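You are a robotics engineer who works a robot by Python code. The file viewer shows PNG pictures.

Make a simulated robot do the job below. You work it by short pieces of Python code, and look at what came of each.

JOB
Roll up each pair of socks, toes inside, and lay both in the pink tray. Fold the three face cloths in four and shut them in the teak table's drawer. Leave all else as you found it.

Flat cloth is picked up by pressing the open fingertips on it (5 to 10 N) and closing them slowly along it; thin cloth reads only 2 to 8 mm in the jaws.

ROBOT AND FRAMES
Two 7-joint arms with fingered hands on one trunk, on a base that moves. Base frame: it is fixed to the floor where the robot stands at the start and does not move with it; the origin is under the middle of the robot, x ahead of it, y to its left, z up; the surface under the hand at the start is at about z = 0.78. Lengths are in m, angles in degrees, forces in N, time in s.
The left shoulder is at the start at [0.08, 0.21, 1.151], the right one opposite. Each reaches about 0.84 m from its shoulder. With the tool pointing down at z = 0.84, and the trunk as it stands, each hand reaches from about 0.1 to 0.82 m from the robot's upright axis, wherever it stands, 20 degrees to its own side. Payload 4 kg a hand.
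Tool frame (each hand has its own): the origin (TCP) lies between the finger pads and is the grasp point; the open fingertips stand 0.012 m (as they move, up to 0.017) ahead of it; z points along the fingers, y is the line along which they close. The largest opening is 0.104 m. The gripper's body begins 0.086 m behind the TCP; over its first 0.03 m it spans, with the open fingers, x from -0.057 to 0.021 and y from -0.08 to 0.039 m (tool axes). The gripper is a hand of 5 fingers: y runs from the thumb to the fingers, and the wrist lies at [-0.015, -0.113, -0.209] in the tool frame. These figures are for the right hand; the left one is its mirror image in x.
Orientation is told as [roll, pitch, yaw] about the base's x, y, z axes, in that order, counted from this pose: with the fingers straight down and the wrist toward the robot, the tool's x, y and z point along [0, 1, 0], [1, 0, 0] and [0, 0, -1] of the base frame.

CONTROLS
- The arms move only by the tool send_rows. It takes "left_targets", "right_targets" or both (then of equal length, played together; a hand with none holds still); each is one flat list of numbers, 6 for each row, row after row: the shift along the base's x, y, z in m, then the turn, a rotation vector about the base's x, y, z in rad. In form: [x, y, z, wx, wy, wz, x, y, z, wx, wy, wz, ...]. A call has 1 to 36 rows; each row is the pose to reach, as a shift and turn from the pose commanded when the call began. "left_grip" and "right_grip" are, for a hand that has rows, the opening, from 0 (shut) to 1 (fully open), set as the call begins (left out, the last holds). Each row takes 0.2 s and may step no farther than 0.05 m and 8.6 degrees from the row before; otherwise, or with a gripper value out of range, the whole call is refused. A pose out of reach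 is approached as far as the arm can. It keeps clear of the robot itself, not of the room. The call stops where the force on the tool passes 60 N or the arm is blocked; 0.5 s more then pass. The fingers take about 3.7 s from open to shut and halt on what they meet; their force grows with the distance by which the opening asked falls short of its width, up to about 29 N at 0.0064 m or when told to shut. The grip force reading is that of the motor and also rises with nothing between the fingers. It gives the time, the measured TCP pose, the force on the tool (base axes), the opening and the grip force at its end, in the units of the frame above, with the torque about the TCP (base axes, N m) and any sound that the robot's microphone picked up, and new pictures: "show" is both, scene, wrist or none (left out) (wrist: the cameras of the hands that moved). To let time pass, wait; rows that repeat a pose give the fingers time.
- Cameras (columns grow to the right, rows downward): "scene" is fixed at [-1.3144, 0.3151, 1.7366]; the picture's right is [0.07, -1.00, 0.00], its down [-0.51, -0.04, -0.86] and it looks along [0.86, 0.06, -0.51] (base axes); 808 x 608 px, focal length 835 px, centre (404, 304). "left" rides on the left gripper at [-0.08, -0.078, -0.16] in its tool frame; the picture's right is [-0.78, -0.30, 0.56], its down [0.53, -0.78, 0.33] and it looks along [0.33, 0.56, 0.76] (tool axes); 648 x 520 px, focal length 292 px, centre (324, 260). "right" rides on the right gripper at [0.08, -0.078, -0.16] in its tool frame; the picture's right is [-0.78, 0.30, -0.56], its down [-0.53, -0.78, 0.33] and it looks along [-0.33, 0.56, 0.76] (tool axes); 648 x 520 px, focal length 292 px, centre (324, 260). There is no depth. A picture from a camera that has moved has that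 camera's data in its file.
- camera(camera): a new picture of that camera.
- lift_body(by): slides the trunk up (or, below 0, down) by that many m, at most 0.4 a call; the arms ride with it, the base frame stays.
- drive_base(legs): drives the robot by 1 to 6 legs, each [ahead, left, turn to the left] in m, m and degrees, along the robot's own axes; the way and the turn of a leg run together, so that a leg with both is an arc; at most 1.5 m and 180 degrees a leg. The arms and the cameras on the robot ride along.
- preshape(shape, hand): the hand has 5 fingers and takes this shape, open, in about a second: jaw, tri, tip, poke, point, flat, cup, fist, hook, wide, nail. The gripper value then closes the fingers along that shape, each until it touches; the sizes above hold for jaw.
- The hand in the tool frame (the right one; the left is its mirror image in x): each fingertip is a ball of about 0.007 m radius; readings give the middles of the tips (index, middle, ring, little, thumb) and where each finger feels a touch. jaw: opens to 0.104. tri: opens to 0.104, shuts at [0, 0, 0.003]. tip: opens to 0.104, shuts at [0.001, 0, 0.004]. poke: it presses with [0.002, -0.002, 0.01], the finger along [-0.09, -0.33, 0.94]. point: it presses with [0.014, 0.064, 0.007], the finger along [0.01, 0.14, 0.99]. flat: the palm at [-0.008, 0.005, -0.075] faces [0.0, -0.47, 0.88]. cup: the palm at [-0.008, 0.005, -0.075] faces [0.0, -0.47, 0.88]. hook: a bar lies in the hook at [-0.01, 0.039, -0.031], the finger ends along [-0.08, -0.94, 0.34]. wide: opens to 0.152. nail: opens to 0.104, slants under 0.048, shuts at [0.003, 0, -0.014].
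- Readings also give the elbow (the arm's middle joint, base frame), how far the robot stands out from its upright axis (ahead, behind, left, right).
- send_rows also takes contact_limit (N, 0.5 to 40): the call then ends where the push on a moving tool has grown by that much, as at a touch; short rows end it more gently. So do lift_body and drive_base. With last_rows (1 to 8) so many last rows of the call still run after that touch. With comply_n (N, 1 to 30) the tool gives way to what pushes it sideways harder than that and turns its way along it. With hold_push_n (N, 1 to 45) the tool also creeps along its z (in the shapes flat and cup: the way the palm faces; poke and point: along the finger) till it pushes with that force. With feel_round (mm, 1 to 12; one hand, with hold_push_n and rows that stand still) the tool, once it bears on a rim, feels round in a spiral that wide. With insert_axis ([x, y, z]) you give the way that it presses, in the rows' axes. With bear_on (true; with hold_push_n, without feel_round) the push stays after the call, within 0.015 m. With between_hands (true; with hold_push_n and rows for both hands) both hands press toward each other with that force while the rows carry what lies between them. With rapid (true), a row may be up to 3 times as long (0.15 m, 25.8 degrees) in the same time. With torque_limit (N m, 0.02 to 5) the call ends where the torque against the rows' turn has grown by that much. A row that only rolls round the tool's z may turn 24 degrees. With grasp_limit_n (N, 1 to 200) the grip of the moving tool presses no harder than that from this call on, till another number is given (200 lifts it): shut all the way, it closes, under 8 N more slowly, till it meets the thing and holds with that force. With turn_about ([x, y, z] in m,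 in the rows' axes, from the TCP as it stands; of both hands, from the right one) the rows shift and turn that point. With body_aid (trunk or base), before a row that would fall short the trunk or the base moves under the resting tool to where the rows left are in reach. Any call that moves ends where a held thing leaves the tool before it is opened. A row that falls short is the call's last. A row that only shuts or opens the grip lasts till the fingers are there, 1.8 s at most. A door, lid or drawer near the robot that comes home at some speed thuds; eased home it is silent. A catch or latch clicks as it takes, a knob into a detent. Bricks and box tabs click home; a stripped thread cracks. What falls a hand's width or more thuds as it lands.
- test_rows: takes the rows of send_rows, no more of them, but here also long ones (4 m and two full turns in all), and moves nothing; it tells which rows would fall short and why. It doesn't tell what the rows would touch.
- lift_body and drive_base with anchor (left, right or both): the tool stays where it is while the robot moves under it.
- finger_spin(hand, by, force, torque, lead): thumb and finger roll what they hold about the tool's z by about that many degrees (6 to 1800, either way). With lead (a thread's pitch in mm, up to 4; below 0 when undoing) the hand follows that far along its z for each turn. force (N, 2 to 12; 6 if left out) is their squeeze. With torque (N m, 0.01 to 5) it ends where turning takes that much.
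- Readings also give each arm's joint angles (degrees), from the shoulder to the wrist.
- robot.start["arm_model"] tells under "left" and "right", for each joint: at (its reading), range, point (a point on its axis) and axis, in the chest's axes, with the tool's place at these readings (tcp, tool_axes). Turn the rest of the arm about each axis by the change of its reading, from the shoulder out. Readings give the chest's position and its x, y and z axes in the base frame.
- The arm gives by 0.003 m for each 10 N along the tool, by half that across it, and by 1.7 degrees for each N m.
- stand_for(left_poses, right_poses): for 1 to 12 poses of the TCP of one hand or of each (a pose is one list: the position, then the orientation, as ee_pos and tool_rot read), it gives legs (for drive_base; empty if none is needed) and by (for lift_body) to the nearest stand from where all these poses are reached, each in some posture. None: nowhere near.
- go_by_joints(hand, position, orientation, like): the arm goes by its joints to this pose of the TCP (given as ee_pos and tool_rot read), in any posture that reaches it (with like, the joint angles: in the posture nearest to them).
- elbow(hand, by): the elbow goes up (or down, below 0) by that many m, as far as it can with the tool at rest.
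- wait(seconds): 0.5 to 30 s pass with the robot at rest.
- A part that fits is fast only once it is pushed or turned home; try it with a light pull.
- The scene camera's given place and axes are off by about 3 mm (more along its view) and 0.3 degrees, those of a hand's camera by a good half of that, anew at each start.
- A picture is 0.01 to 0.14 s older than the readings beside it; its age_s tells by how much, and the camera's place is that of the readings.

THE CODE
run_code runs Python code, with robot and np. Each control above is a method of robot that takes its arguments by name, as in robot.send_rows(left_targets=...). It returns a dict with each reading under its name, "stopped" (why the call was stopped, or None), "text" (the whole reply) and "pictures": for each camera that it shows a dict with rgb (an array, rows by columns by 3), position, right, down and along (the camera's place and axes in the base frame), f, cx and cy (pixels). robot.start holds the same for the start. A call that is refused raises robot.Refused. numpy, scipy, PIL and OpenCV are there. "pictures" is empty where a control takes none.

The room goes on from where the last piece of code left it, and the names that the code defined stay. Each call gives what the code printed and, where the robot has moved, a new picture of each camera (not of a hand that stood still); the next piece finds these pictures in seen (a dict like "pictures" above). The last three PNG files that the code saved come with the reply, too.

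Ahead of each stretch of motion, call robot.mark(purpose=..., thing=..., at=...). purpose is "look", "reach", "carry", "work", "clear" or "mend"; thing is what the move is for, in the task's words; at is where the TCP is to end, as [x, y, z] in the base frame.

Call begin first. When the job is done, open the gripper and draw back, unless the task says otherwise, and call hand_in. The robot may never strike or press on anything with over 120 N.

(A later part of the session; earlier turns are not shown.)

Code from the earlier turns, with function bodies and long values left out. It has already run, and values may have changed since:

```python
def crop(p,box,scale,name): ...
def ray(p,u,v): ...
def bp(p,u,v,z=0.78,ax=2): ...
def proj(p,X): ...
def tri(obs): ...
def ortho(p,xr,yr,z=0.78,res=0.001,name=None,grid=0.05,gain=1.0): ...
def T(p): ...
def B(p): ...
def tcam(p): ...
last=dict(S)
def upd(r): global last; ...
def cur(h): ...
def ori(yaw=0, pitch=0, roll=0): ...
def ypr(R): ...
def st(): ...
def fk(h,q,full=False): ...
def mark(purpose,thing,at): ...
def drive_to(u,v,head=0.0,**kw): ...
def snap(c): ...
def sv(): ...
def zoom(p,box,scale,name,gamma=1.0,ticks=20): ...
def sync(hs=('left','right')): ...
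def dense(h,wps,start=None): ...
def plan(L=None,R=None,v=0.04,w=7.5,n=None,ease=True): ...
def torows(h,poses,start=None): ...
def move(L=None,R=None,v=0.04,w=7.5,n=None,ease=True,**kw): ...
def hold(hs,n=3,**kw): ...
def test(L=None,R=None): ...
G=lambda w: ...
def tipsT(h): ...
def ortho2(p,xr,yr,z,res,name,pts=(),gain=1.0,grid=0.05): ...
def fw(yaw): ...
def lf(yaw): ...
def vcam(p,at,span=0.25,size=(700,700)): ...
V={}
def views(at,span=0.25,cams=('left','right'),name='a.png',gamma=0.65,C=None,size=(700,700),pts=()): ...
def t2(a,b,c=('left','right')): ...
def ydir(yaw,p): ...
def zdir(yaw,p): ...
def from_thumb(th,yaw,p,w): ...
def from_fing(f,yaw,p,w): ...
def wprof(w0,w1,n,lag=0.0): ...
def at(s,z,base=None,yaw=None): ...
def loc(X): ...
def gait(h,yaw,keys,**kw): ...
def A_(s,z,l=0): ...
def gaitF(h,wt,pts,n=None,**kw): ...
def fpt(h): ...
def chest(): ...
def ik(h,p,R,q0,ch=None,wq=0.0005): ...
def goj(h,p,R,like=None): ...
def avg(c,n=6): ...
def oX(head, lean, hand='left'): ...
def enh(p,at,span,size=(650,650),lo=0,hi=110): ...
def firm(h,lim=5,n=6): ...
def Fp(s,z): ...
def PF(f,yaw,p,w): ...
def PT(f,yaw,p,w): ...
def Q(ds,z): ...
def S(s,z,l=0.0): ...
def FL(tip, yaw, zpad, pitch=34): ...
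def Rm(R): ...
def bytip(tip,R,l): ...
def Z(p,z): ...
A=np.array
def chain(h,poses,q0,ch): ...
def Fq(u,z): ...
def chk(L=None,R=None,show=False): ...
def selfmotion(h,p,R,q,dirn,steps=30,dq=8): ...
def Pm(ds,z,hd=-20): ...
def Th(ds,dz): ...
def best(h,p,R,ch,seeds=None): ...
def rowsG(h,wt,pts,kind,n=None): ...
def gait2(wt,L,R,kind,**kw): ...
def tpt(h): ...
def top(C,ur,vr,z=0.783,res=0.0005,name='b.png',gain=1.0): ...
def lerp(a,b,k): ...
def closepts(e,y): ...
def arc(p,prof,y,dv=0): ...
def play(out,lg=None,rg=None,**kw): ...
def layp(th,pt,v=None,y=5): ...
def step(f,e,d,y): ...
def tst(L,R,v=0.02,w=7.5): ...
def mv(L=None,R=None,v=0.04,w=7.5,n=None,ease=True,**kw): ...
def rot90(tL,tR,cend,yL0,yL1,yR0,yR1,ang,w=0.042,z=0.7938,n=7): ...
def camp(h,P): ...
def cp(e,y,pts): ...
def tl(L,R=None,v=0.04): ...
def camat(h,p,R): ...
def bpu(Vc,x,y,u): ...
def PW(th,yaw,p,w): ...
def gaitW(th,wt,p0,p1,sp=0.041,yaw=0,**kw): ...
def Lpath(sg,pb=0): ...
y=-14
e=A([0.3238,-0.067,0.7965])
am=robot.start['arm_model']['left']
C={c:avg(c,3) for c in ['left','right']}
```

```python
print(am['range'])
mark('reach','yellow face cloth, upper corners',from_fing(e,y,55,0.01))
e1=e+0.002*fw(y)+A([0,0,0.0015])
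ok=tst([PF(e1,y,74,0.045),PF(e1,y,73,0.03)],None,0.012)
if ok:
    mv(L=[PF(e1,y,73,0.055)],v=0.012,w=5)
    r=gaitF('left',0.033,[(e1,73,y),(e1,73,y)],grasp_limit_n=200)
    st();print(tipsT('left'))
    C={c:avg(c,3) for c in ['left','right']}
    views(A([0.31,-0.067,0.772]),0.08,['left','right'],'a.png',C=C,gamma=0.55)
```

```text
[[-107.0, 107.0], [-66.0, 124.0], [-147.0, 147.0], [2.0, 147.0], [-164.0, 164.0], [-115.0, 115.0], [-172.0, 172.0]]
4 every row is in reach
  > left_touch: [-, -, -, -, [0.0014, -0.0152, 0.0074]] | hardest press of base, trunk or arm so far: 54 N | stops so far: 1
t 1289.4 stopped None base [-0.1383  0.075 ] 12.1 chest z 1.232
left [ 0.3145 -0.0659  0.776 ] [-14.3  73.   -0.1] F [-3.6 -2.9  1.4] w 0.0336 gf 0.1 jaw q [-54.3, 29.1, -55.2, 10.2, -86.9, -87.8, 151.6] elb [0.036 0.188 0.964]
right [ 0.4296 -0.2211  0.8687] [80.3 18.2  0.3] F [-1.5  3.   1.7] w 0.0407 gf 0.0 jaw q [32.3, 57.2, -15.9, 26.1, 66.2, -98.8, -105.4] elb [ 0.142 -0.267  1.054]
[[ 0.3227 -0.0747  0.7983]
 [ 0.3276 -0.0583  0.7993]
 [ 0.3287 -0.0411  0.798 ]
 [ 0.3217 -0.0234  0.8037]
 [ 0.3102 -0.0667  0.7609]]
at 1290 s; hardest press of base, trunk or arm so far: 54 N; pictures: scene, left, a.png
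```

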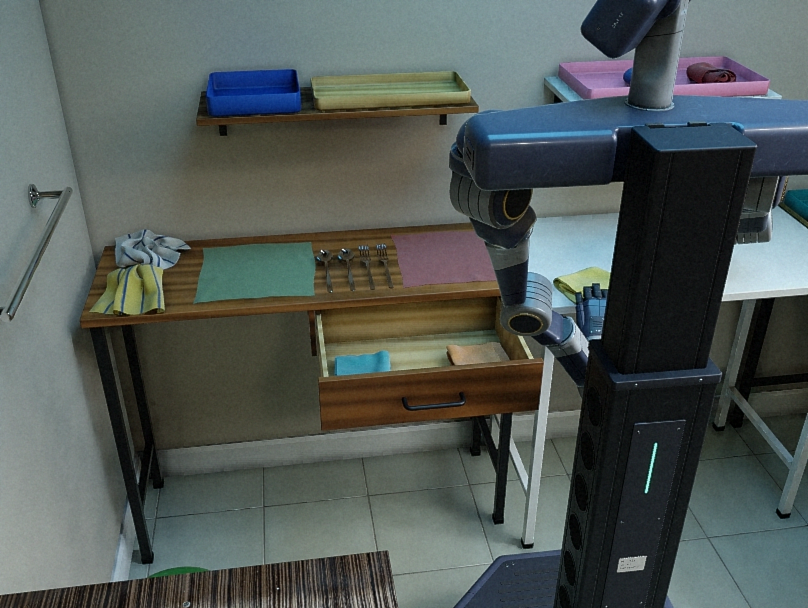

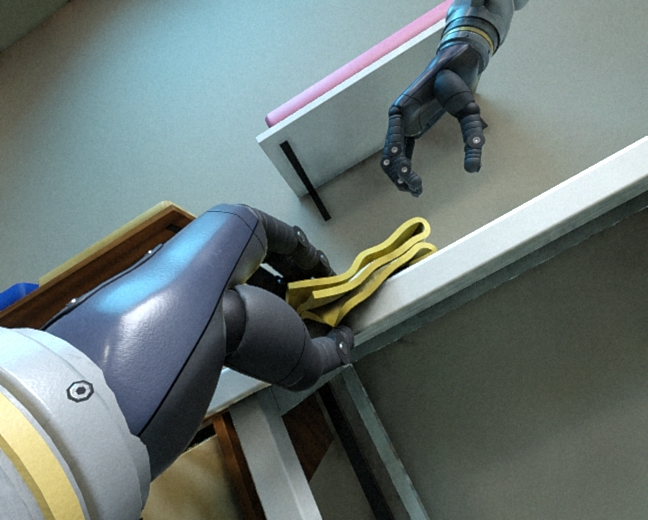

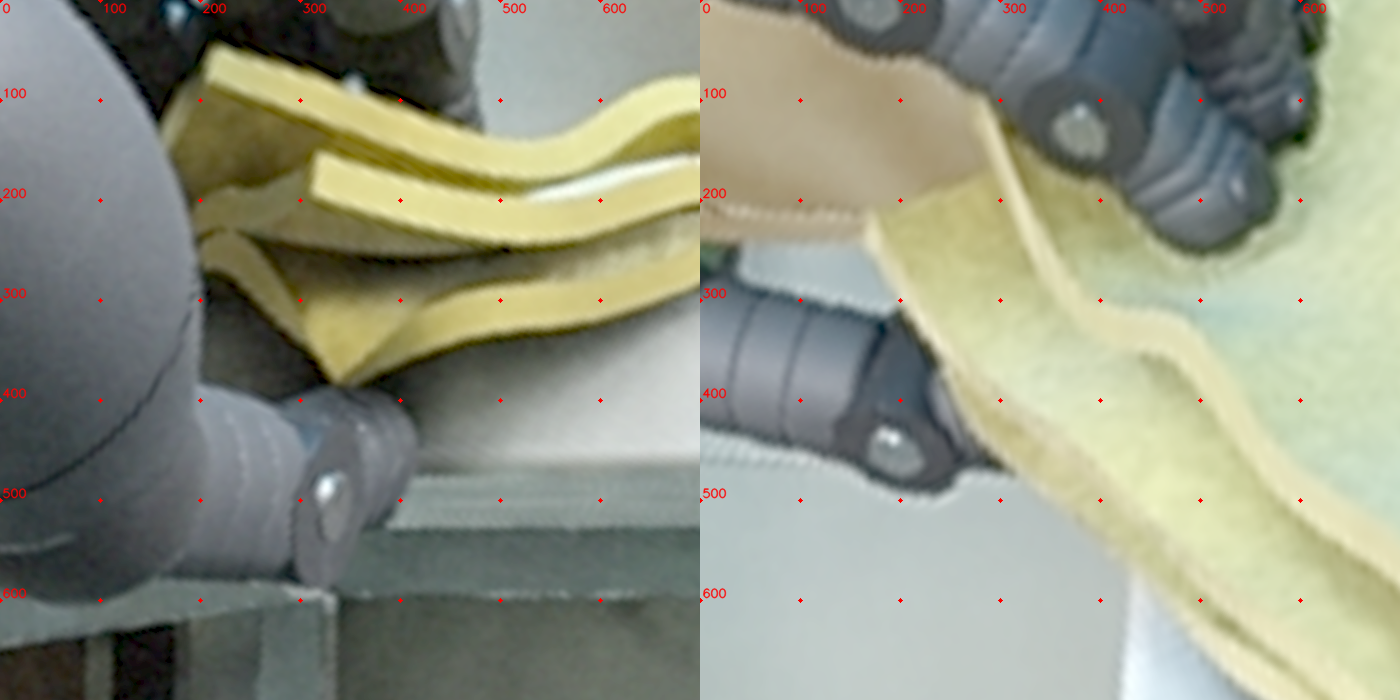

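```python
mv(L=[PF(e+A([0,0,0.001]),y,60,0.033),PF(e+A([0,0,0.001]),y,49,0.033)],v=0.012,w=5)
st();print(tipsT('left'))
C={c:avg(c,3) for c in ['left','right']}
views(A([0.305,-0.067,0.775]),0.08,['left','right'],'a.png',C=C,gamma=0.55);
```

```text
t 1291.5 stopped None base [-0.1383  0.075 ] 12.1 chest z 1.232
left [ 0.3057 -0.0632  0.7836] [-14.1  49.3  -0.1] F [-0.2 -0.8  4.9] w 0.0332 gf 0.0 jaw q [-22.0, 13.5, -56.8, 58.2, -87.6, -60.5, 115.6] elb [0.006 0.281 0.938]
right [ 0.4297 -0.221   0.8686] [80.3 18.2  0.3] F [-1.9  3.   1.8] w 0.0407 gf 0.1 jaw q [32.3, 57.3, -15.9, 26.0, 66.2, -98.8, -105.4] elb [ 0.142 -0.267  1.054]
[[ 0.3212 -0.0728  0.7988]
 [ 0.3263 -0.0571  0.7981]
 [ 0.3279 -0.0396  0.8011]
 [ 0.3233 -0.0233  0.8108]
 [ 0.2923 -0.0597  0.7631]]
at 1291 s; hardest press of base, trunk or arm so far: 54 N; pictures: scene, left, a.png
```

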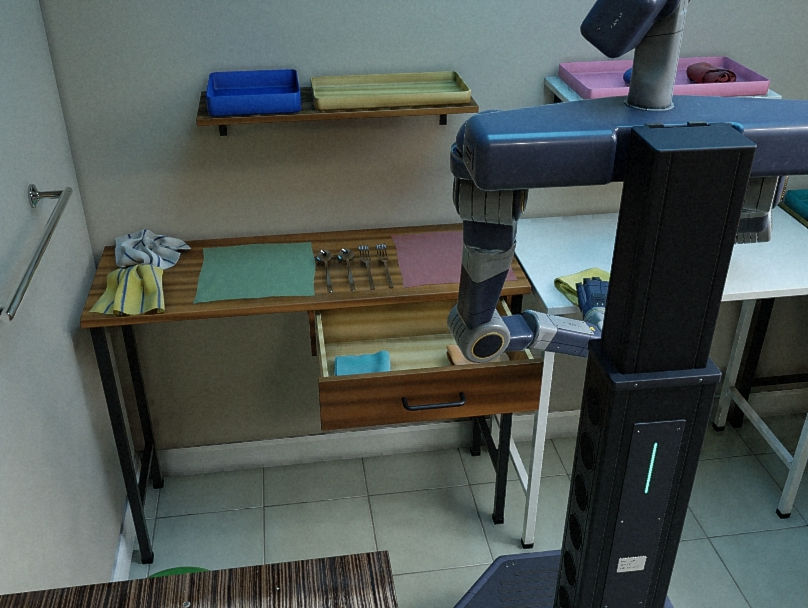

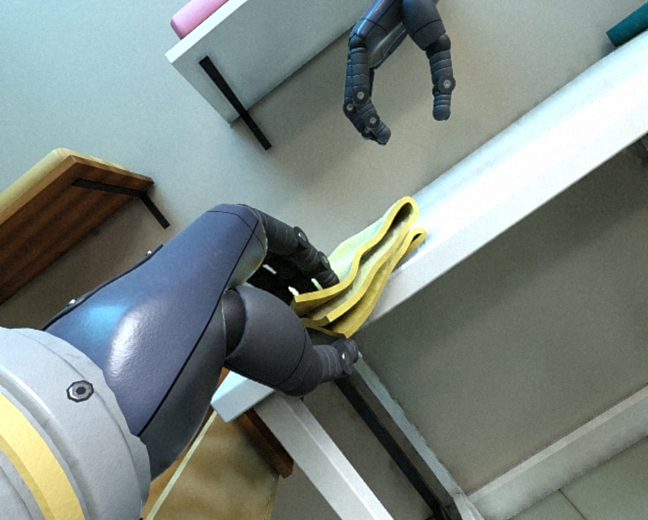

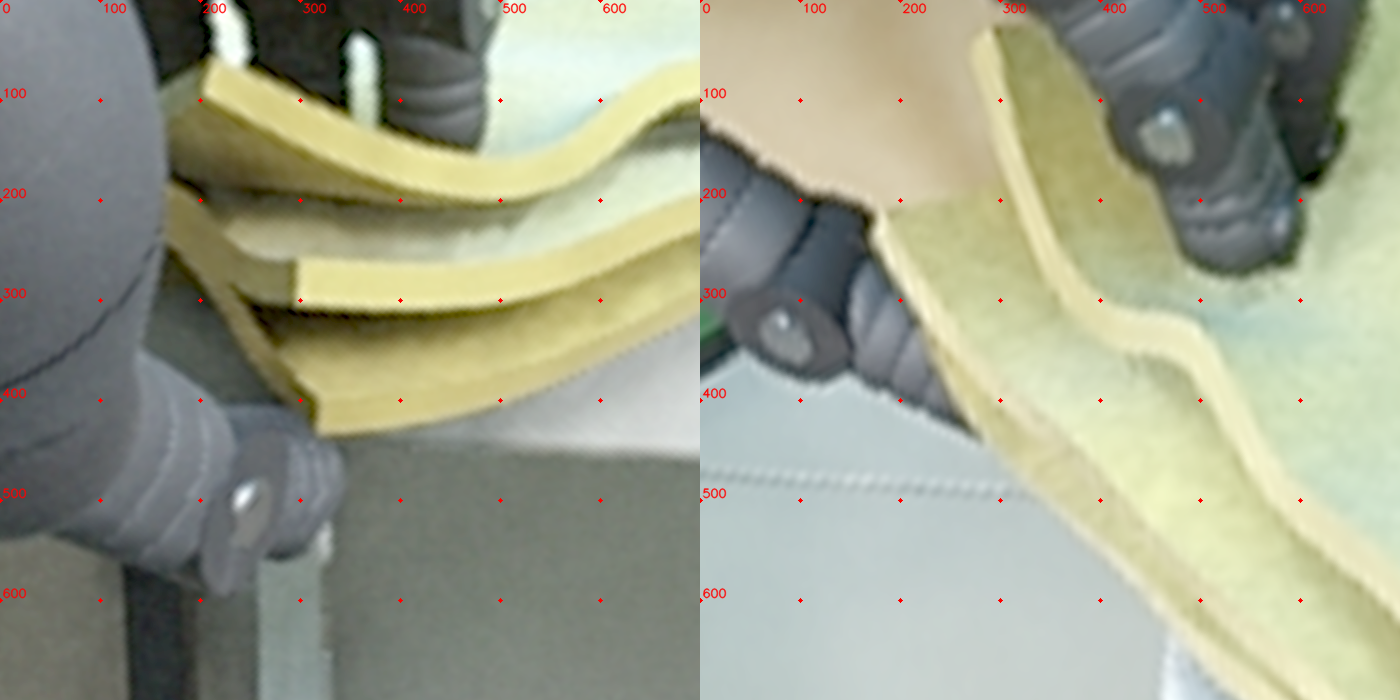

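```python
e2=e+A([0,-0.005,0])
r=gaitF('left',0.0,[(e+A([0,-0.002,0.0045]),45,y),(e2+A([0,0,0.004]),43,y),(e2+A([-0.001,0,0.002]),45,y),(e2+A([-0.003,0.0005,0.002]),49,y),(e2+A([-0.004,0.001,0.004]),50,y)],grasp_limit_n=12)
firm('left',10)
st();print(tipsT('left'))
C={c:avg(c,3) for c in ['left','right']}
views(A([0.312,-0.065,0.785]),0.10,['left','right'],'a.png',C=C,gamma=0.55);
```

```text
left grip 11.7 0.0099 [[-0.0063, 0.0112, 0.0059], [0.0109, 0.0194, 0.0027], [0.0281, 0.0104, 0.001], [0.0434, 0.0112, -0.011], [-0.0009, -0.0106, 0.0034]]
t 1293.4 stopped None base [-0.1383  0.075 ] 12.1 chest z 1.232
left [ 0.3126 -0.0694  0.7966] [-13.9  49.8  -0.3] F [-0.7 -1.3  0.9] w 0.0099 gf 11.7 jaw q [-22.6, 14.7, -56.2, 59.3, -86.2, -60.5, 113.7] elb [0.011 0.278 0.939]
right [ 0.4298 -0.221   0.8686] [80.3 18.2  0.3] F [-1.7  2.9  1.8] w 0.0407 gf 0.0 jaw q [32.3, 57.3, -15.9, 26.1, 66.2, -98.9, -105.4] elb [ 0.142 -0.267  1.054]
[[ 0.3224 -0.0784  0.8014]
 [ 0.3294 -0.0624  0.8096]
 [ 0.3267 -0.044   0.8038]
 [ 0.3221 -0.027   0.8121]
 [ 0.3082 -0.0693  0.7863]]
at 1293 s; hardest press of base, trunk or arm so far: 54 N; pictures: scene, left, a.png
```

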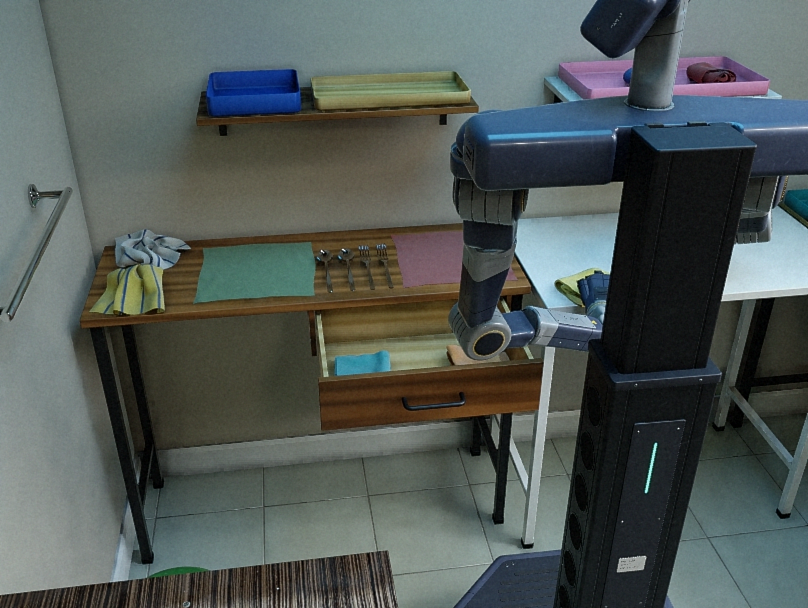

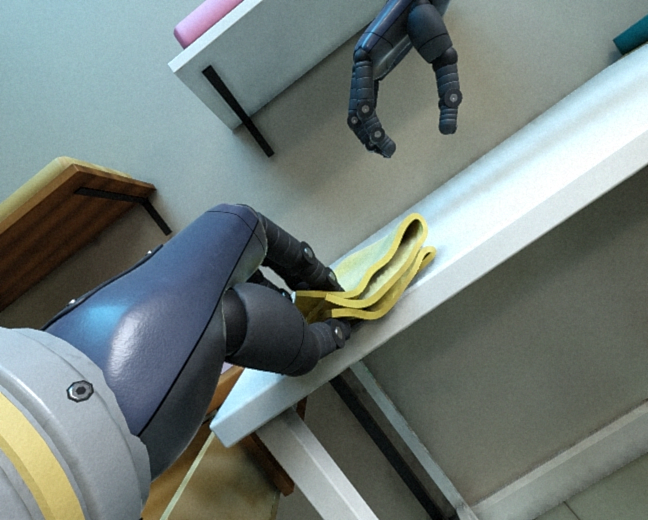

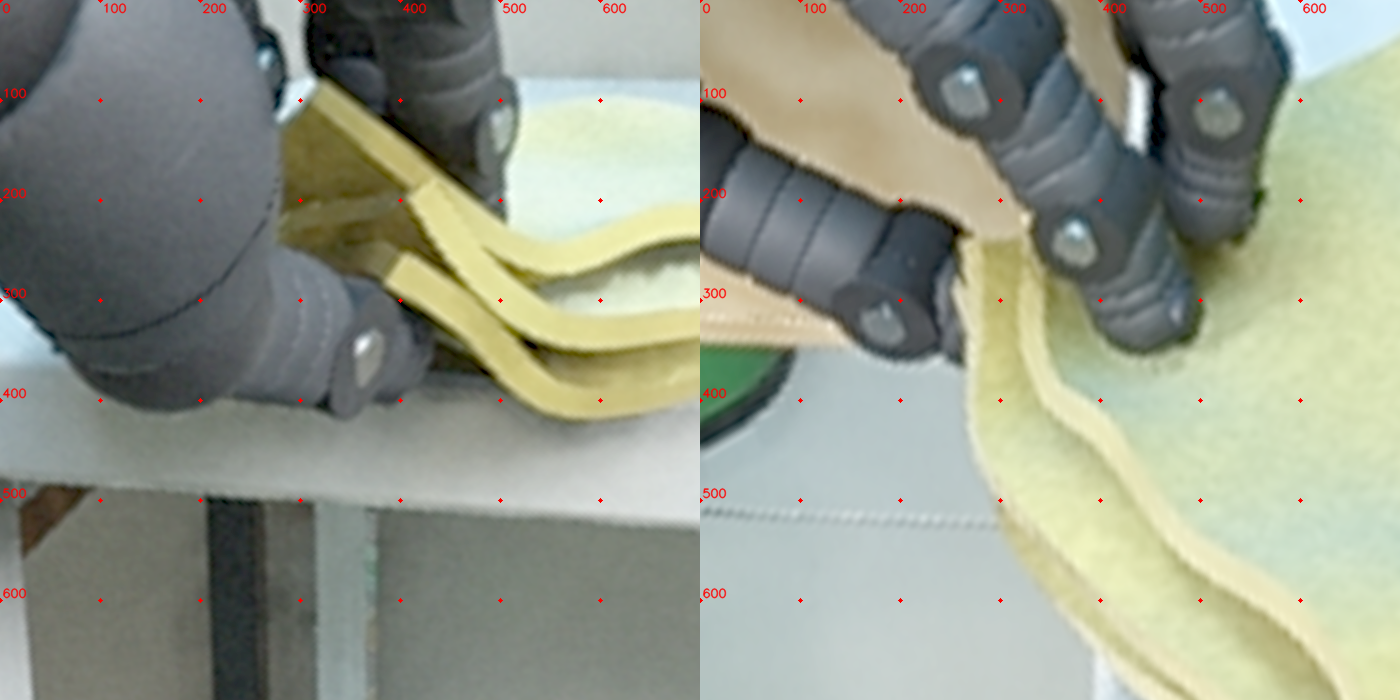

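```python
mark('work','yellow face cloth, bring corners over the bottom corner',A([0.33,-0.03,0.80]))
p0=cur('left')[0].copy()
mv(L=[(p0+A([0.002,0.002,0.012]),ori(-12,44)),(p0+A([0.007,0.008,0.026]),ori(-8,36))],v=0.012,w=5)
st()
C={c:avg(c,3) for c in ['left','right']}
views(A([0.33,-0.06,0.795]),0.2,['left','right'],'a.png',C=C,gamma=0.55);
```

```text
t 1294.9 stopped None base [-0.1383  0.075 ] 12.1 chest z 1.232
left [ 0.32   -0.062   0.8221] [-8.3 35.9  0. ] F [-0.  -1.5 -0.6] w 0.005 gf 12.4 jaw q [-24.7, 16.5, -49.1, 72.3, -61.8, -62.6, 88.7] elb [0.017 0.272 0.941]
right [ 0.4298 -0.2212  0.8686] [80.3 18.2  0.3] F [-1.8  3.   1.7] w 0.0407 gf 0.1 jaw q [32.3, 57.2, -15.9, 26.2, 66.2, -98.9, -105.4] elb [ 0.142 -0.267  1.054]
at 1295 s; hardest press of base, trunk or arm so far: 54 N; pictures: scene, left, a.png
```

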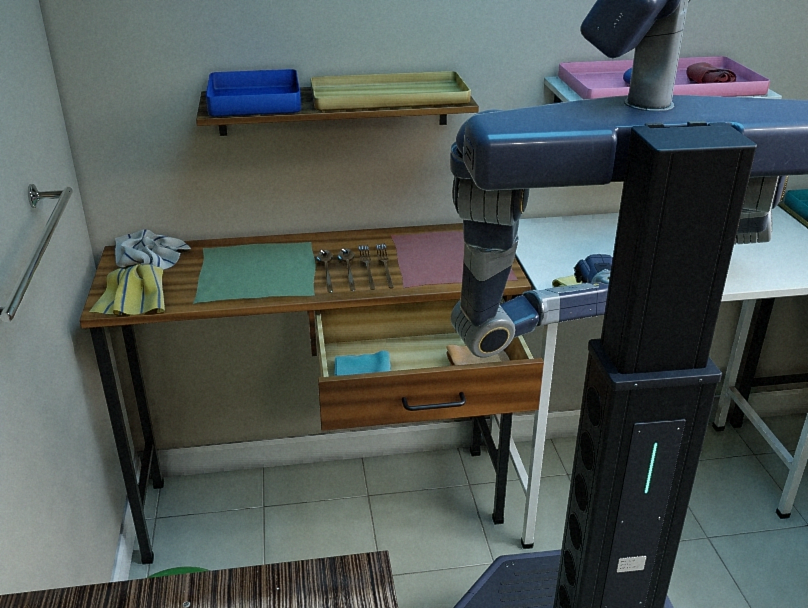

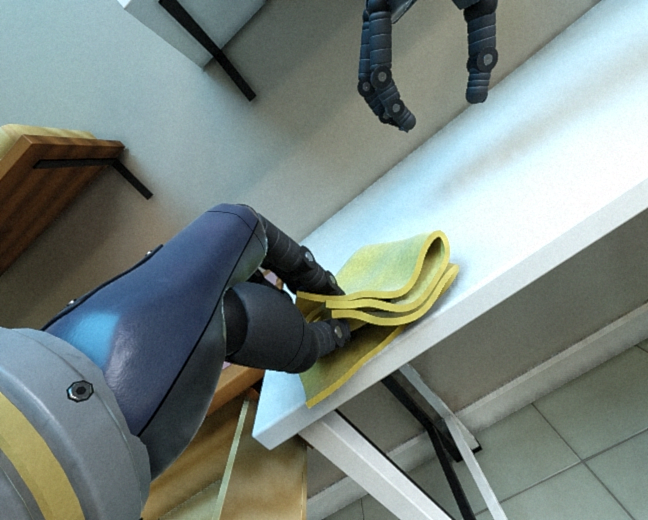

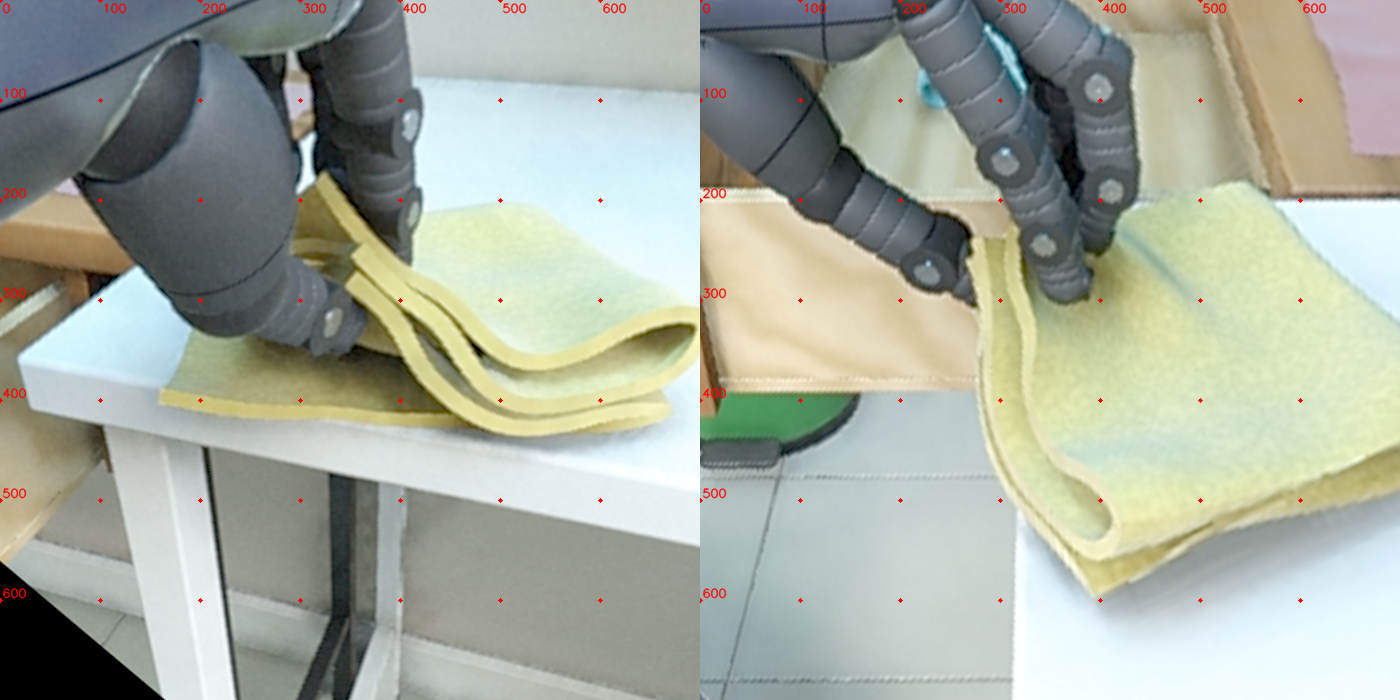

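```python
print('bottom',bp(V['left'],162,398,0.7815), 'lower tube',t2((668,410),(398,594)),'upper tube',t2((699,322),(412,545)))
print('corners',t2((348,285),(270,255)),t2((355,255),(278,238)),t2((322,180),(315,228)));print(tipsT('left'))
p1=cur('left')[0].copy()
mv(L=[(p1+A([0.004,0.015,0.002]),ori(-8,28)),(p1+A([0.007,0.032,-0.002]),ori(-8,20))],v=0.012,w=5)
st()
C={c:avg(c,3) for c in ['left','right']}
views(A([0.335,-0.05,0.795]),0.2,['left','right'],'a.png',C=C,gamma=0.55);
```

```text
[ 0.3409 -0.1465  0.7877] err 0.0014
[ 0.3444 -0.1506  0.8113] err 0.0011
bottom [ 0.3085 -0.0098  0.7815] lower tube [ 0.3409 -0.1465  0.7877] upper tube [ 0.3444 -0.1506  0.8113]
[ 0.3084 -0.0659  0.8284] err 0.0018
[ 0.311  -0.067   0.8348] err 0.0014
[ 0.3215 -0.0586  0.8417] err 0.0062
corners [ 0.3084 -0.0659  0.8284] [ 0.311  -0.067   0.8348] [ 0.3215 -0.0586  0.8417]
[[ 0.3308 -0.07    0.8231]
 [ 0.3368 -0.0538  0.8296]
 [ 0.333  -0.0374  0.8269]
 [ 0.3263 -0.0197  0.837 ]
 [ 0.3131 -0.0611  0.8139]]
t 1296.3 stopped None base [-0.1383  0.075 ] 12.1 chest z 1.232
left [ 0.327  -0.0302  0.82  ] [-8.  19.9  0.1] F [-0.4 -3.4  0.5] w 0.0032 gf 12.0 jaw q [-19.4, 16.6, -43.3, 81.4, -38.8, -63.3, 65.7] elb [0.017 0.277 0.94 ]
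right [ 0.4299 -0.2212  0.8685] [80.3 18.2  0.3] F [-1.8  3.   1.7] w 0.0407 gf 0.0 jaw q [32.3, 57.2, -15.9, 26.1, 66.2, -98.9, -105.4] elb [ 0.142 -0.267  1.053]
at 1296 s; hardest press of base, trunk or arm so far: 54 N; pictures: scene, left, a.png
```

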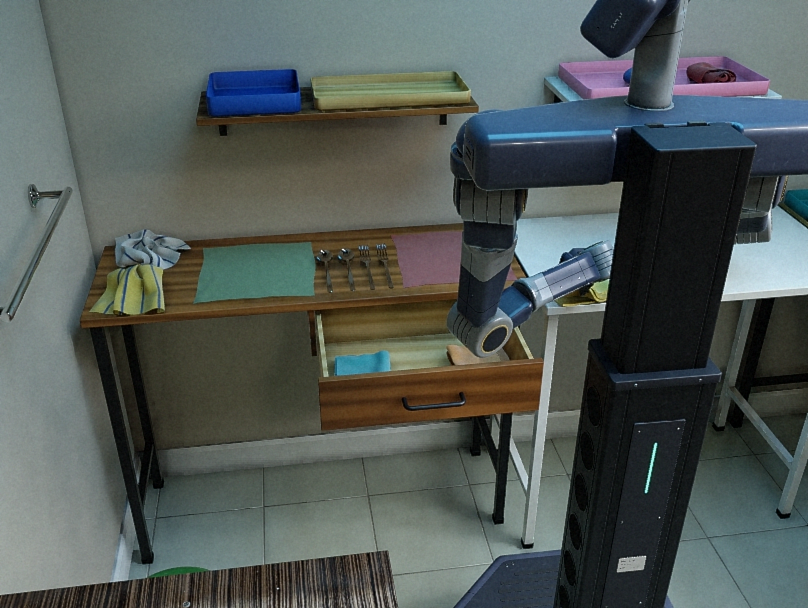

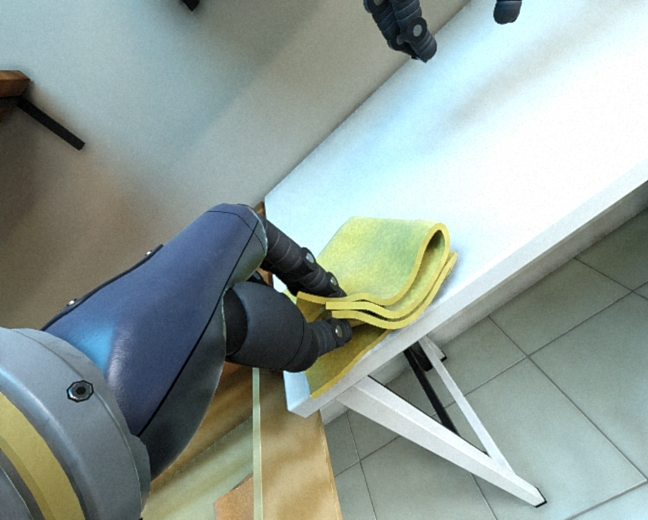

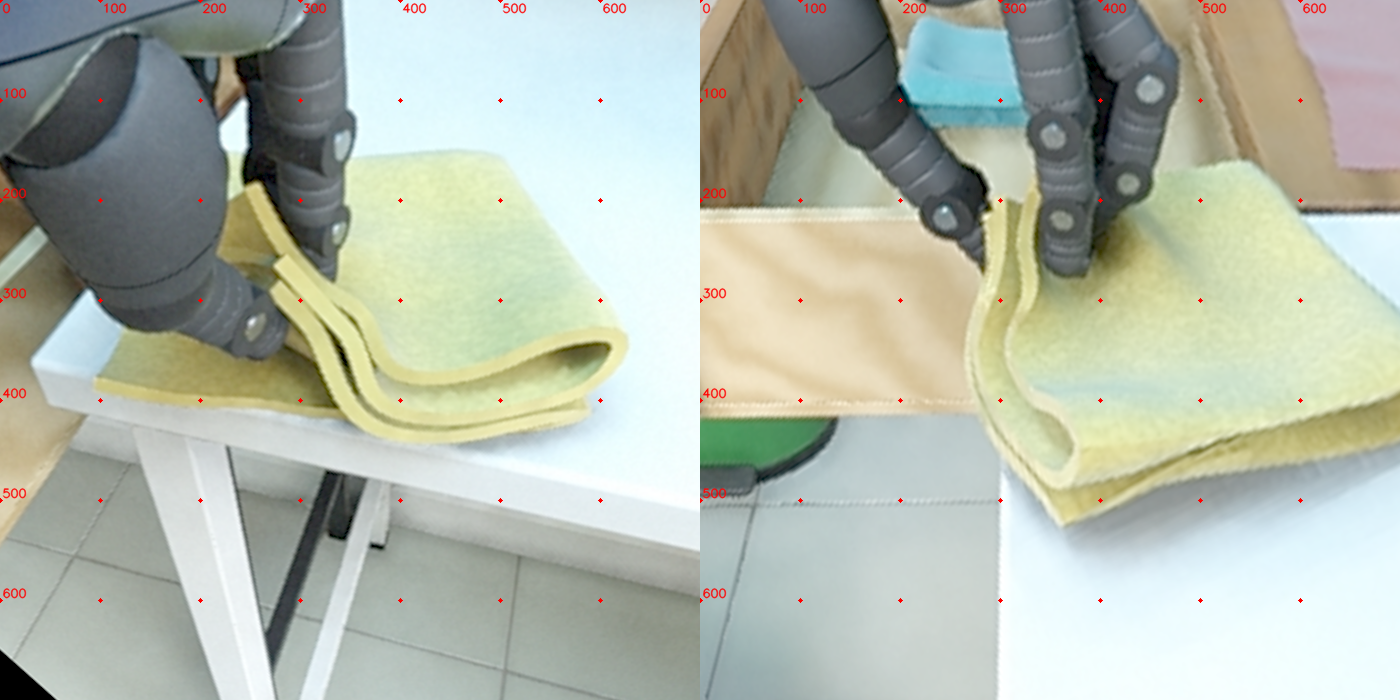

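```python
print('bottom',bp(V['left'],96,383,0.7815), 'lower tube',t2((586,408),(364,524)),'upper tube',t2((626,342),(375,475)))
print('corners',t2((272,290),(285,212)),t2((280,260),(298,200)),t2((252,188),(335,185)));print(tipsT('left'))
print('fold left',bp(V['right'],545,165,0.80),'fold right',bp(V['left'],505,157,0.80))
print('table corner',bp(V['left'],32,360,0.779))
top(C,(0.26,0.50),(-0.2,0.08),z=0.795,res=0.0004)
```

```text
[ 0.3371 -0.1166  0.79  ] err 0.0007
[ 0.3403 -0.122   0.812 ] err 0.0007
bottom [0.3134 0.0226 0.7815] lower tube [ 0.3371 -0.1166  0.79  ] upper tube [ 0.3403 -0.122   0.812 ]
[ 0.3165 -0.0356  0.8306] err 0.0013
[ 0.3206 -0.0367  0.8358] err 0.0005
[ 0.3328 -0.0272  0.8407] err 0.0046
corners [ 0.3165 -0.0356  0.8306] [ 0.3206 -0.0367  0.8358] [ 0.3328 -0.0272  0.8407]
[[ 0.3359 -0.0389  0.818 ]
 [ 0.3438 -0.0216  0.8219]
 [ 0.339  -0.0033  0.8209]
 [ 0.3363  0.0106  0.8339]
 [ 0.3188 -0.0286  0.8121]]
fold left [0.4053 0.0545 0.8   ] fold right [ 0.4448 -0.0784  0.8   ]
table corner [0.3184 0.0485 0.779 ]
at 1296 s; hardest press of base, trunk or arm so far: 54 N; pictures: b.png
```

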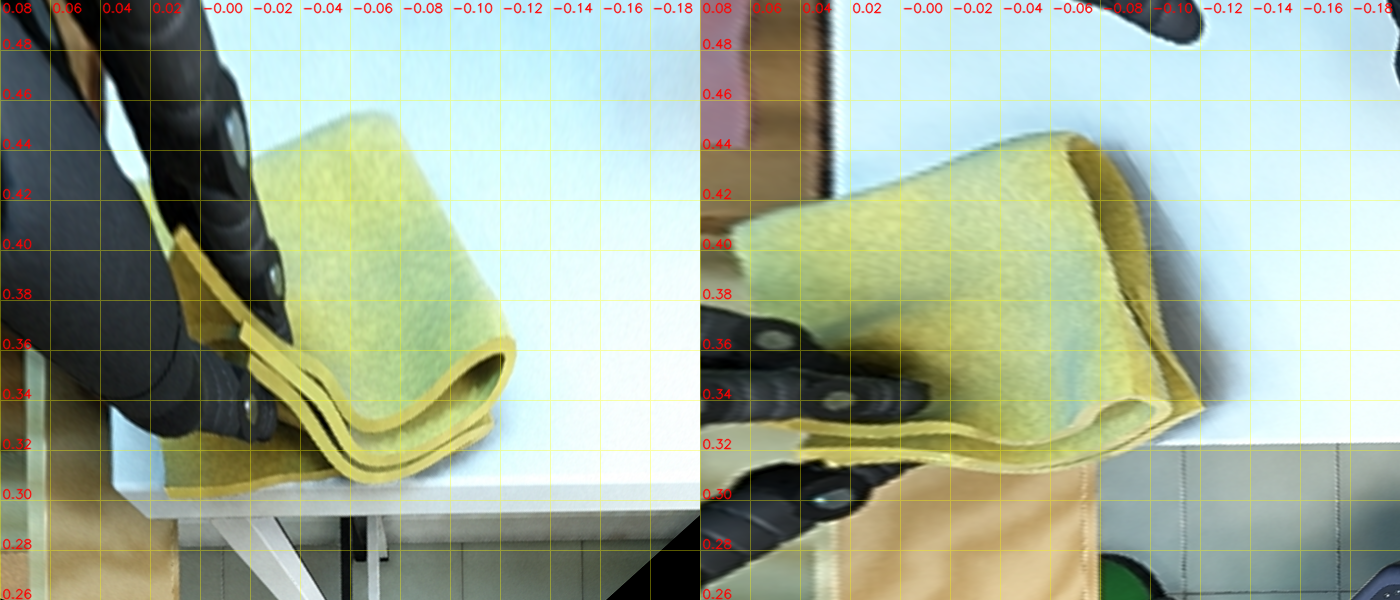

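```python
Rw=[(A([0.35,-0.24,0.865]),ori(45,36)),(A([0.275,-0.19,0.82]),ori(20,52)),PF(A([0.285,-0.07,0.805]),10,58,0.05)]
Lw=[(A([0.338,-0.035,0.834]),ori(-12,20)),(A([0.348,-0.04,0.845]),ori(-16,20)),(A([0.348,-0.04,0.845]),ori(-16,20))]
print(tl(Lw,Rw,0.04))
print(tl(Lw+[Lw[-1]]*3,Rw+[PF(A([0.305,-0.04,0.802]),10,58,0.05),PF(A([0.335,-0.035,0.797]),10,58,0.05),PF(A([0.338,-0.075,0.788]),10,58,0.05)],0.04))
```

```text
16 every row is in reach
left fingertips at the last pose, as now bent (base frame): [[0.359, 0.028, 0.842], [0.365, 0.045, 0.847], [0.358, 0.063, 0.847], [0.355, 0.077, 0.859], [0.34, 0.036, 0.837]]
right fingertips at the last pose, as now bent (base frame): [[0.289, -0.002, 0.801], [0.295, -0.018, 0.801], [0.298, -0.034, 0.803], [0.295, -0.053, 0.811], [0.262, -0.02, 0.753]]
[array([ 0.327, -0.03 ,  0.821]), array([ 0.328, -0.031,  0.822]), array([ 0.33 , -0.031,  0.824]), array([ 0.332, -0.032,  0.827]), array([ 0.334, -0.033,  0.829]), array([ 0.336, -0.034,  0.832]), array([ 0.338, -0.035,  0.834]), array([ 0.341, -0.036,  0.837]), array([ 0.344, -0.038,  0.841]), array([ 0.347, -0.039,  0.844]), array([ 0.348, -0.04 ,  0.845]), array([ 0.348, -0.04 ,  0.845]), array([ 0.348, -0.04 ,  0.845]), array([ 0.348, -0.04 ,  0.845]), array([ 0.348, -0.04 ,  0.845]), array([ 0.348, -0.04 ,  0.845])]
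19 every row is in reach
left fingertips at the last pose, as now bent (base frame): [[0.359, 0.028, 0.842], [0.365, 0.045, 0.847], [0.358, 0.063, 0.847], [0.355, 0.077, 0.859], [0.34, 0.036, 0.837]]
right fingertips at the last pose, as now bent (base frame): [[0.341, 0.004, 0.784], [0.348, -0.011, 0.784], [0.351, -0.027, 0.786], [0.348, -0.046, 0.794], [0.315, -0.013, 0.736]]
[array([ 0.327, -0.03 ,  0.82 ]), array([ 0.328, -0.03 ,  0.822]), array([ 0.33 , -0.031,  0.824]), array([ 0.332, -0.032,  0.826]), array([ 0.334, -0.033,  0.829]), array([ 0.336, -0.034,  0.831]), array([ 0.338, -0.035,  0.834]), array([ 0.341, -0.036,  0.837]), array([ 0.344, -0.038,  0.841]), array([ 0.347, -0.039,  0.844]), array([ 0.348, -0.04 ,  0.845]), array([ 0.348, -0.04 ,  0.845]), array([ 0.348, -0.04 ,  0.845]), array([ 0.348, -0.04 ,  0.845]), array([ 0.348, -0.04 ,  0.845]), array([ 0.348, -0.04 ,  0.845]), array([ 0.348, -0.04 ,  0.845]), array([ 0.348, -0.04 ,  0.845]), array([ 0.348, -0.04 ,  0.845])]
at 1296 s; hardest press of base, trunk or arm so far: 54 N; pictures: scene
```

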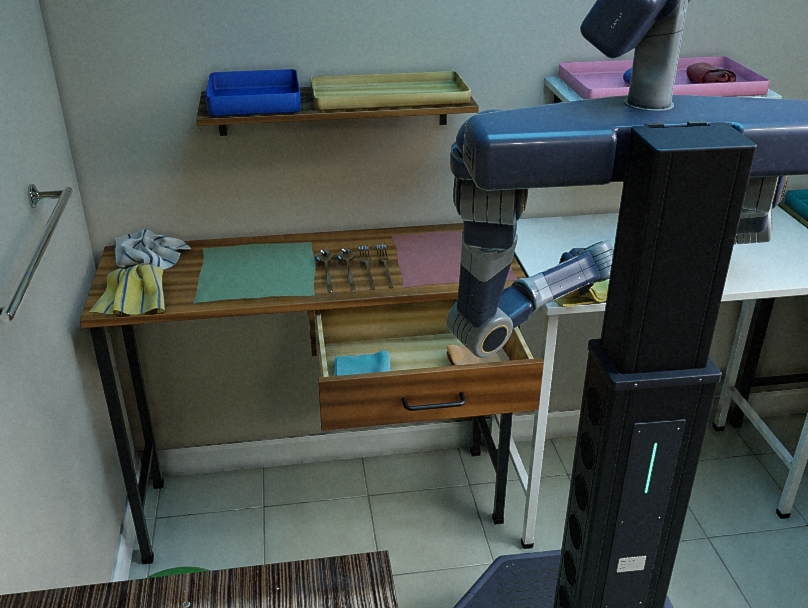

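```python
mark('reach','yellow face cloth, bottom layer',A([0.31,-0.035,0.765]))
mv(L=Lw,R=Rw,v=0.03,w=6.5,rg=G(0.05))
st()
C={c:avg(c,3) for c in ['left','right']}
views(A([0.335,-0.045,0.80]),0.2,['left','right'],'a.png',C=C,gamma=0.55);
```

```text
t 1301.0 stopped None base [-0.1383  0.075 ] 12.1 chest z 1.2314
left [ 0.3482 -0.0397  0.8443] [-16.   19.9   0.2] F [-0.3 -1.2 -1. ] w 0.0027 gf 11.6 jaw q [-15.8, 19.4, -42.5, 83.3, -29.6, -57.6, 52.9] elb [0.03  0.278 0.944]
right [ 0.2641 -0.0738  0.7793] [10.3 57.9 -0.2] F [1.5 2.2 1.2] w 0.0479 gf 0.0 jaw q [71.4, -33.4, -18.2, 76.6, 104.2, -70.8, -141.0] elb [-0.12   0.039  0.991]
at 1303 s; hardest press of base, trunk or arm so far: 54 N; pictures: scene, right, left, a.png
```

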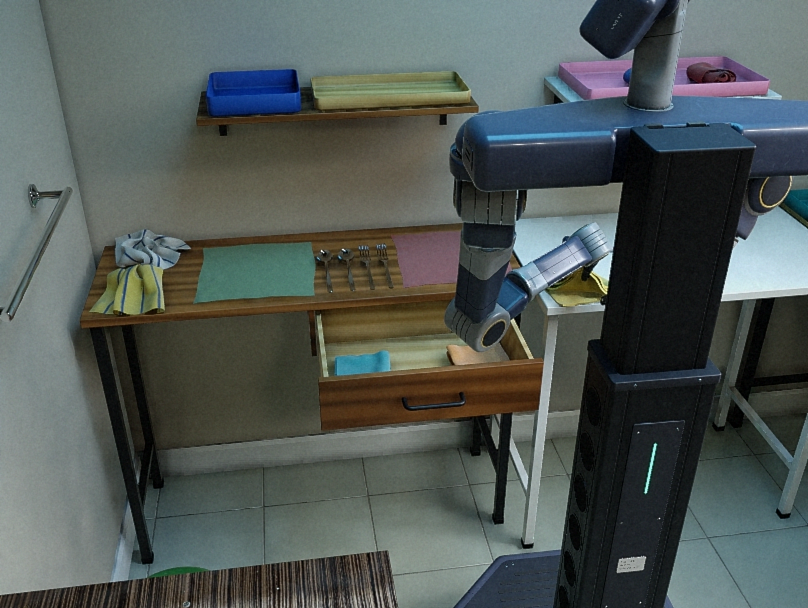

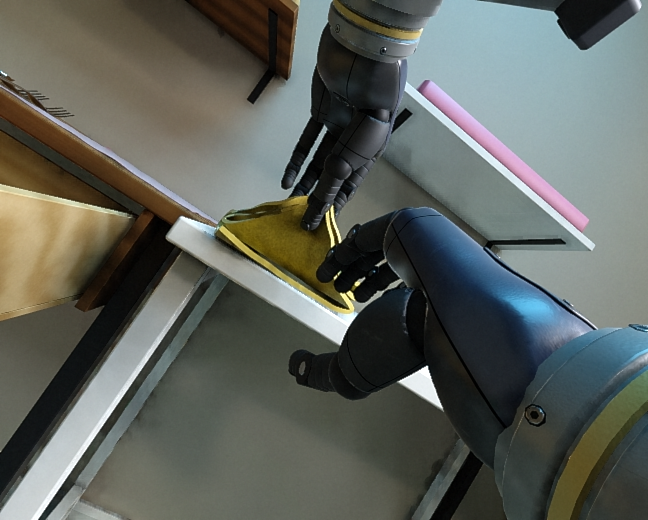

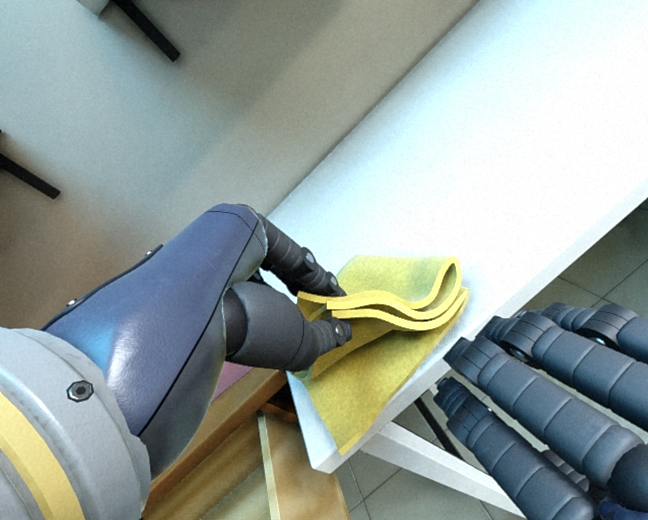

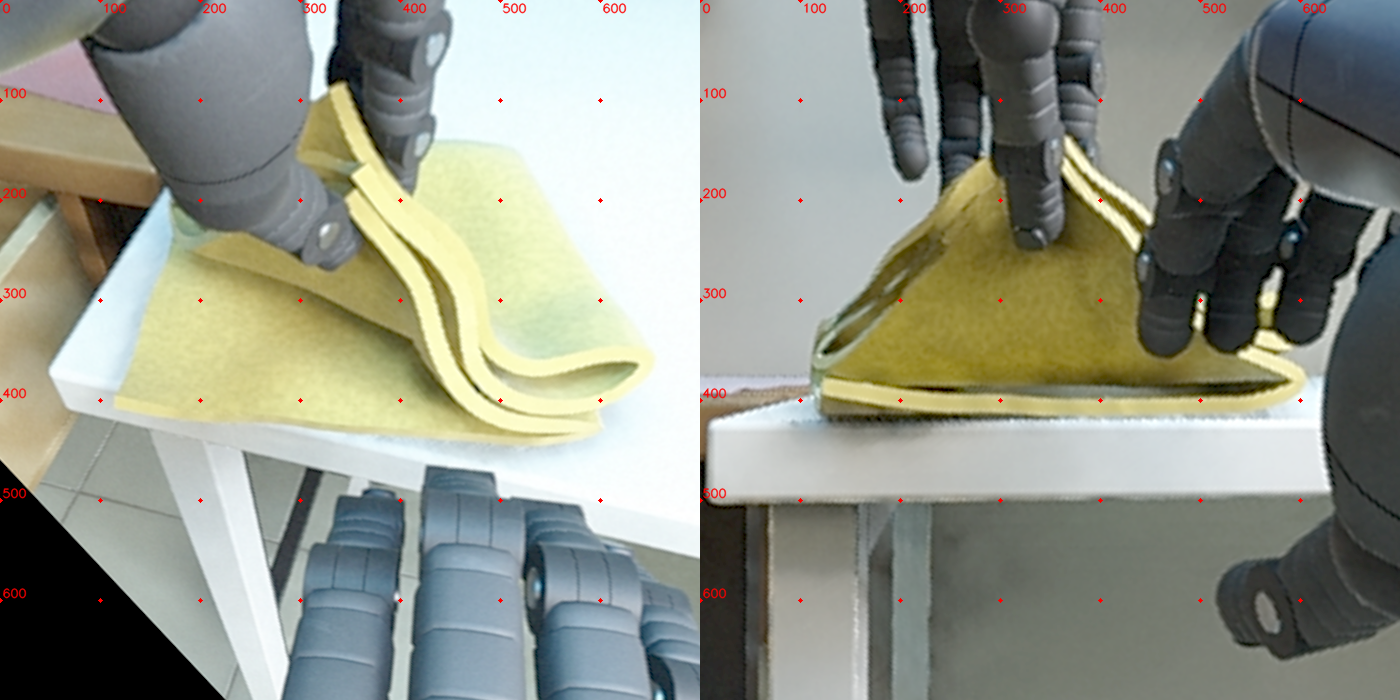

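```python
print('bottom corner',t2((116,402),(125,385)),'crease',t2((602,428),(603,380)))
for q in [(200,412),(300,420),(400,432),(480,440)]: print(bp(V['left'],*q,0.783))
print('inner edge',t2((470,410),(545,352)),t2((415,320),(440,250)))
print('fold left',t2((172,215),(118,340)))
print(tipsT('left'));print(tipsT('right'))
```

```text
[0.305  0.0142 0.7916] err 0.0013
[ 0.334  -0.1182  0.7913] err 0.0003
bottom corner [0.305  0.0142 0.7916] crease [ 0.334  -0.1182  0.7913]
[ 0.3135 -0.0051  0.783 ]
[ 0.3188 -0.0344  0.783 ]
[ 0.3228 -0.0635  0.783 ]
[ 0.3265 -0.0862  0.783 ]
[ 0.32   -0.0892  0.8009] err 0.0080
[ 0.3256 -0.0667  0.8283] err 0.0027
inner edge [ 0.32   -0.0892  0.8009] [ 0.3256 -0.0667  0.8283]
[0.3712 0.0264 0.8032] err 0.0005
fold left [0.3712 0.0264 0.8032]
[[ 0.3558 -0.0495  0.8423]
 [ 0.366  -0.0334  0.8462]
 [ 0.3638 -0.0147  0.8452]
 [ 0.363  -0.0006  0.8583]
 [ 0.339  -0.0381  0.8369]]
[[ 0.2817 -0.0646  0.8035]
 [ 0.286  -0.0812  0.8037]
 [ 0.2853 -0.0979  0.8067]
 [ 0.2794 -0.1147  0.8151]
 [ 0.2495 -0.0768  0.7495]]
at 1303 s; hardest press of base, trunk or arm so far: 54 N; pictures: none, as the robot has not moved
```

```python
fr=A([0.335,-0.025,0.7868])
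mv(R=[PF(A([0.298,-0.04,0.804]),5,58,0.05),PF(A([0.324,-0.026,0.799]),2,58,0.05),PF(fr+A([0,0,0.006]),2,58,0.05),PF(fr,2,58,0.05)],v=0.015,w=5)
st();print(tipsT('right'),last['right_touch'])
C={c:avg(c,3) for c in ['left','right']}
views(A([0.335,-0.045,0.80]),0.2,['left','right'],'a.png',C=C,gamma=0.55);
```

```text
t 1304.9 stopped None base [-0.1383  0.075 ] 12.1 chest z 1.2316
left [ 0.3476 -0.0395  0.8447] [-16.   20.    0.2] F [-0.2 -1.  -1.3] w 0.0027 gf 11.8 jaw q [-15.8, 19.3, -42.5, 83.3, -29.6, -57.6, 53.0] elb [0.03  0.278 0.944]
right [ 0.3133 -0.0263  0.7636] [ 2.4 58.2 -0.3] F [1.5 3.6 7.4] w 0.0506 gf 0.0 jaw q [84.9, -37.7, -32.3, 66.3, 109.1, -64.5, -157.5] elb [-0.085  0.064  1.004]
[[ 0.3343 -0.0194  0.7911]
 [ 0.3347 -0.0366  0.7904]
 [ 0.3307 -0.0531  0.7911]
 [ 0.3225 -0.0689  0.7994]
 [ 0.2985 -0.0272  0.7337]] [[0.0098, 0.0554, 0.0107], None, None, None, None]
at 1305 s; hardest press of base, trunk or arm so far: 54 N; pictures: scene, right, a.png
```

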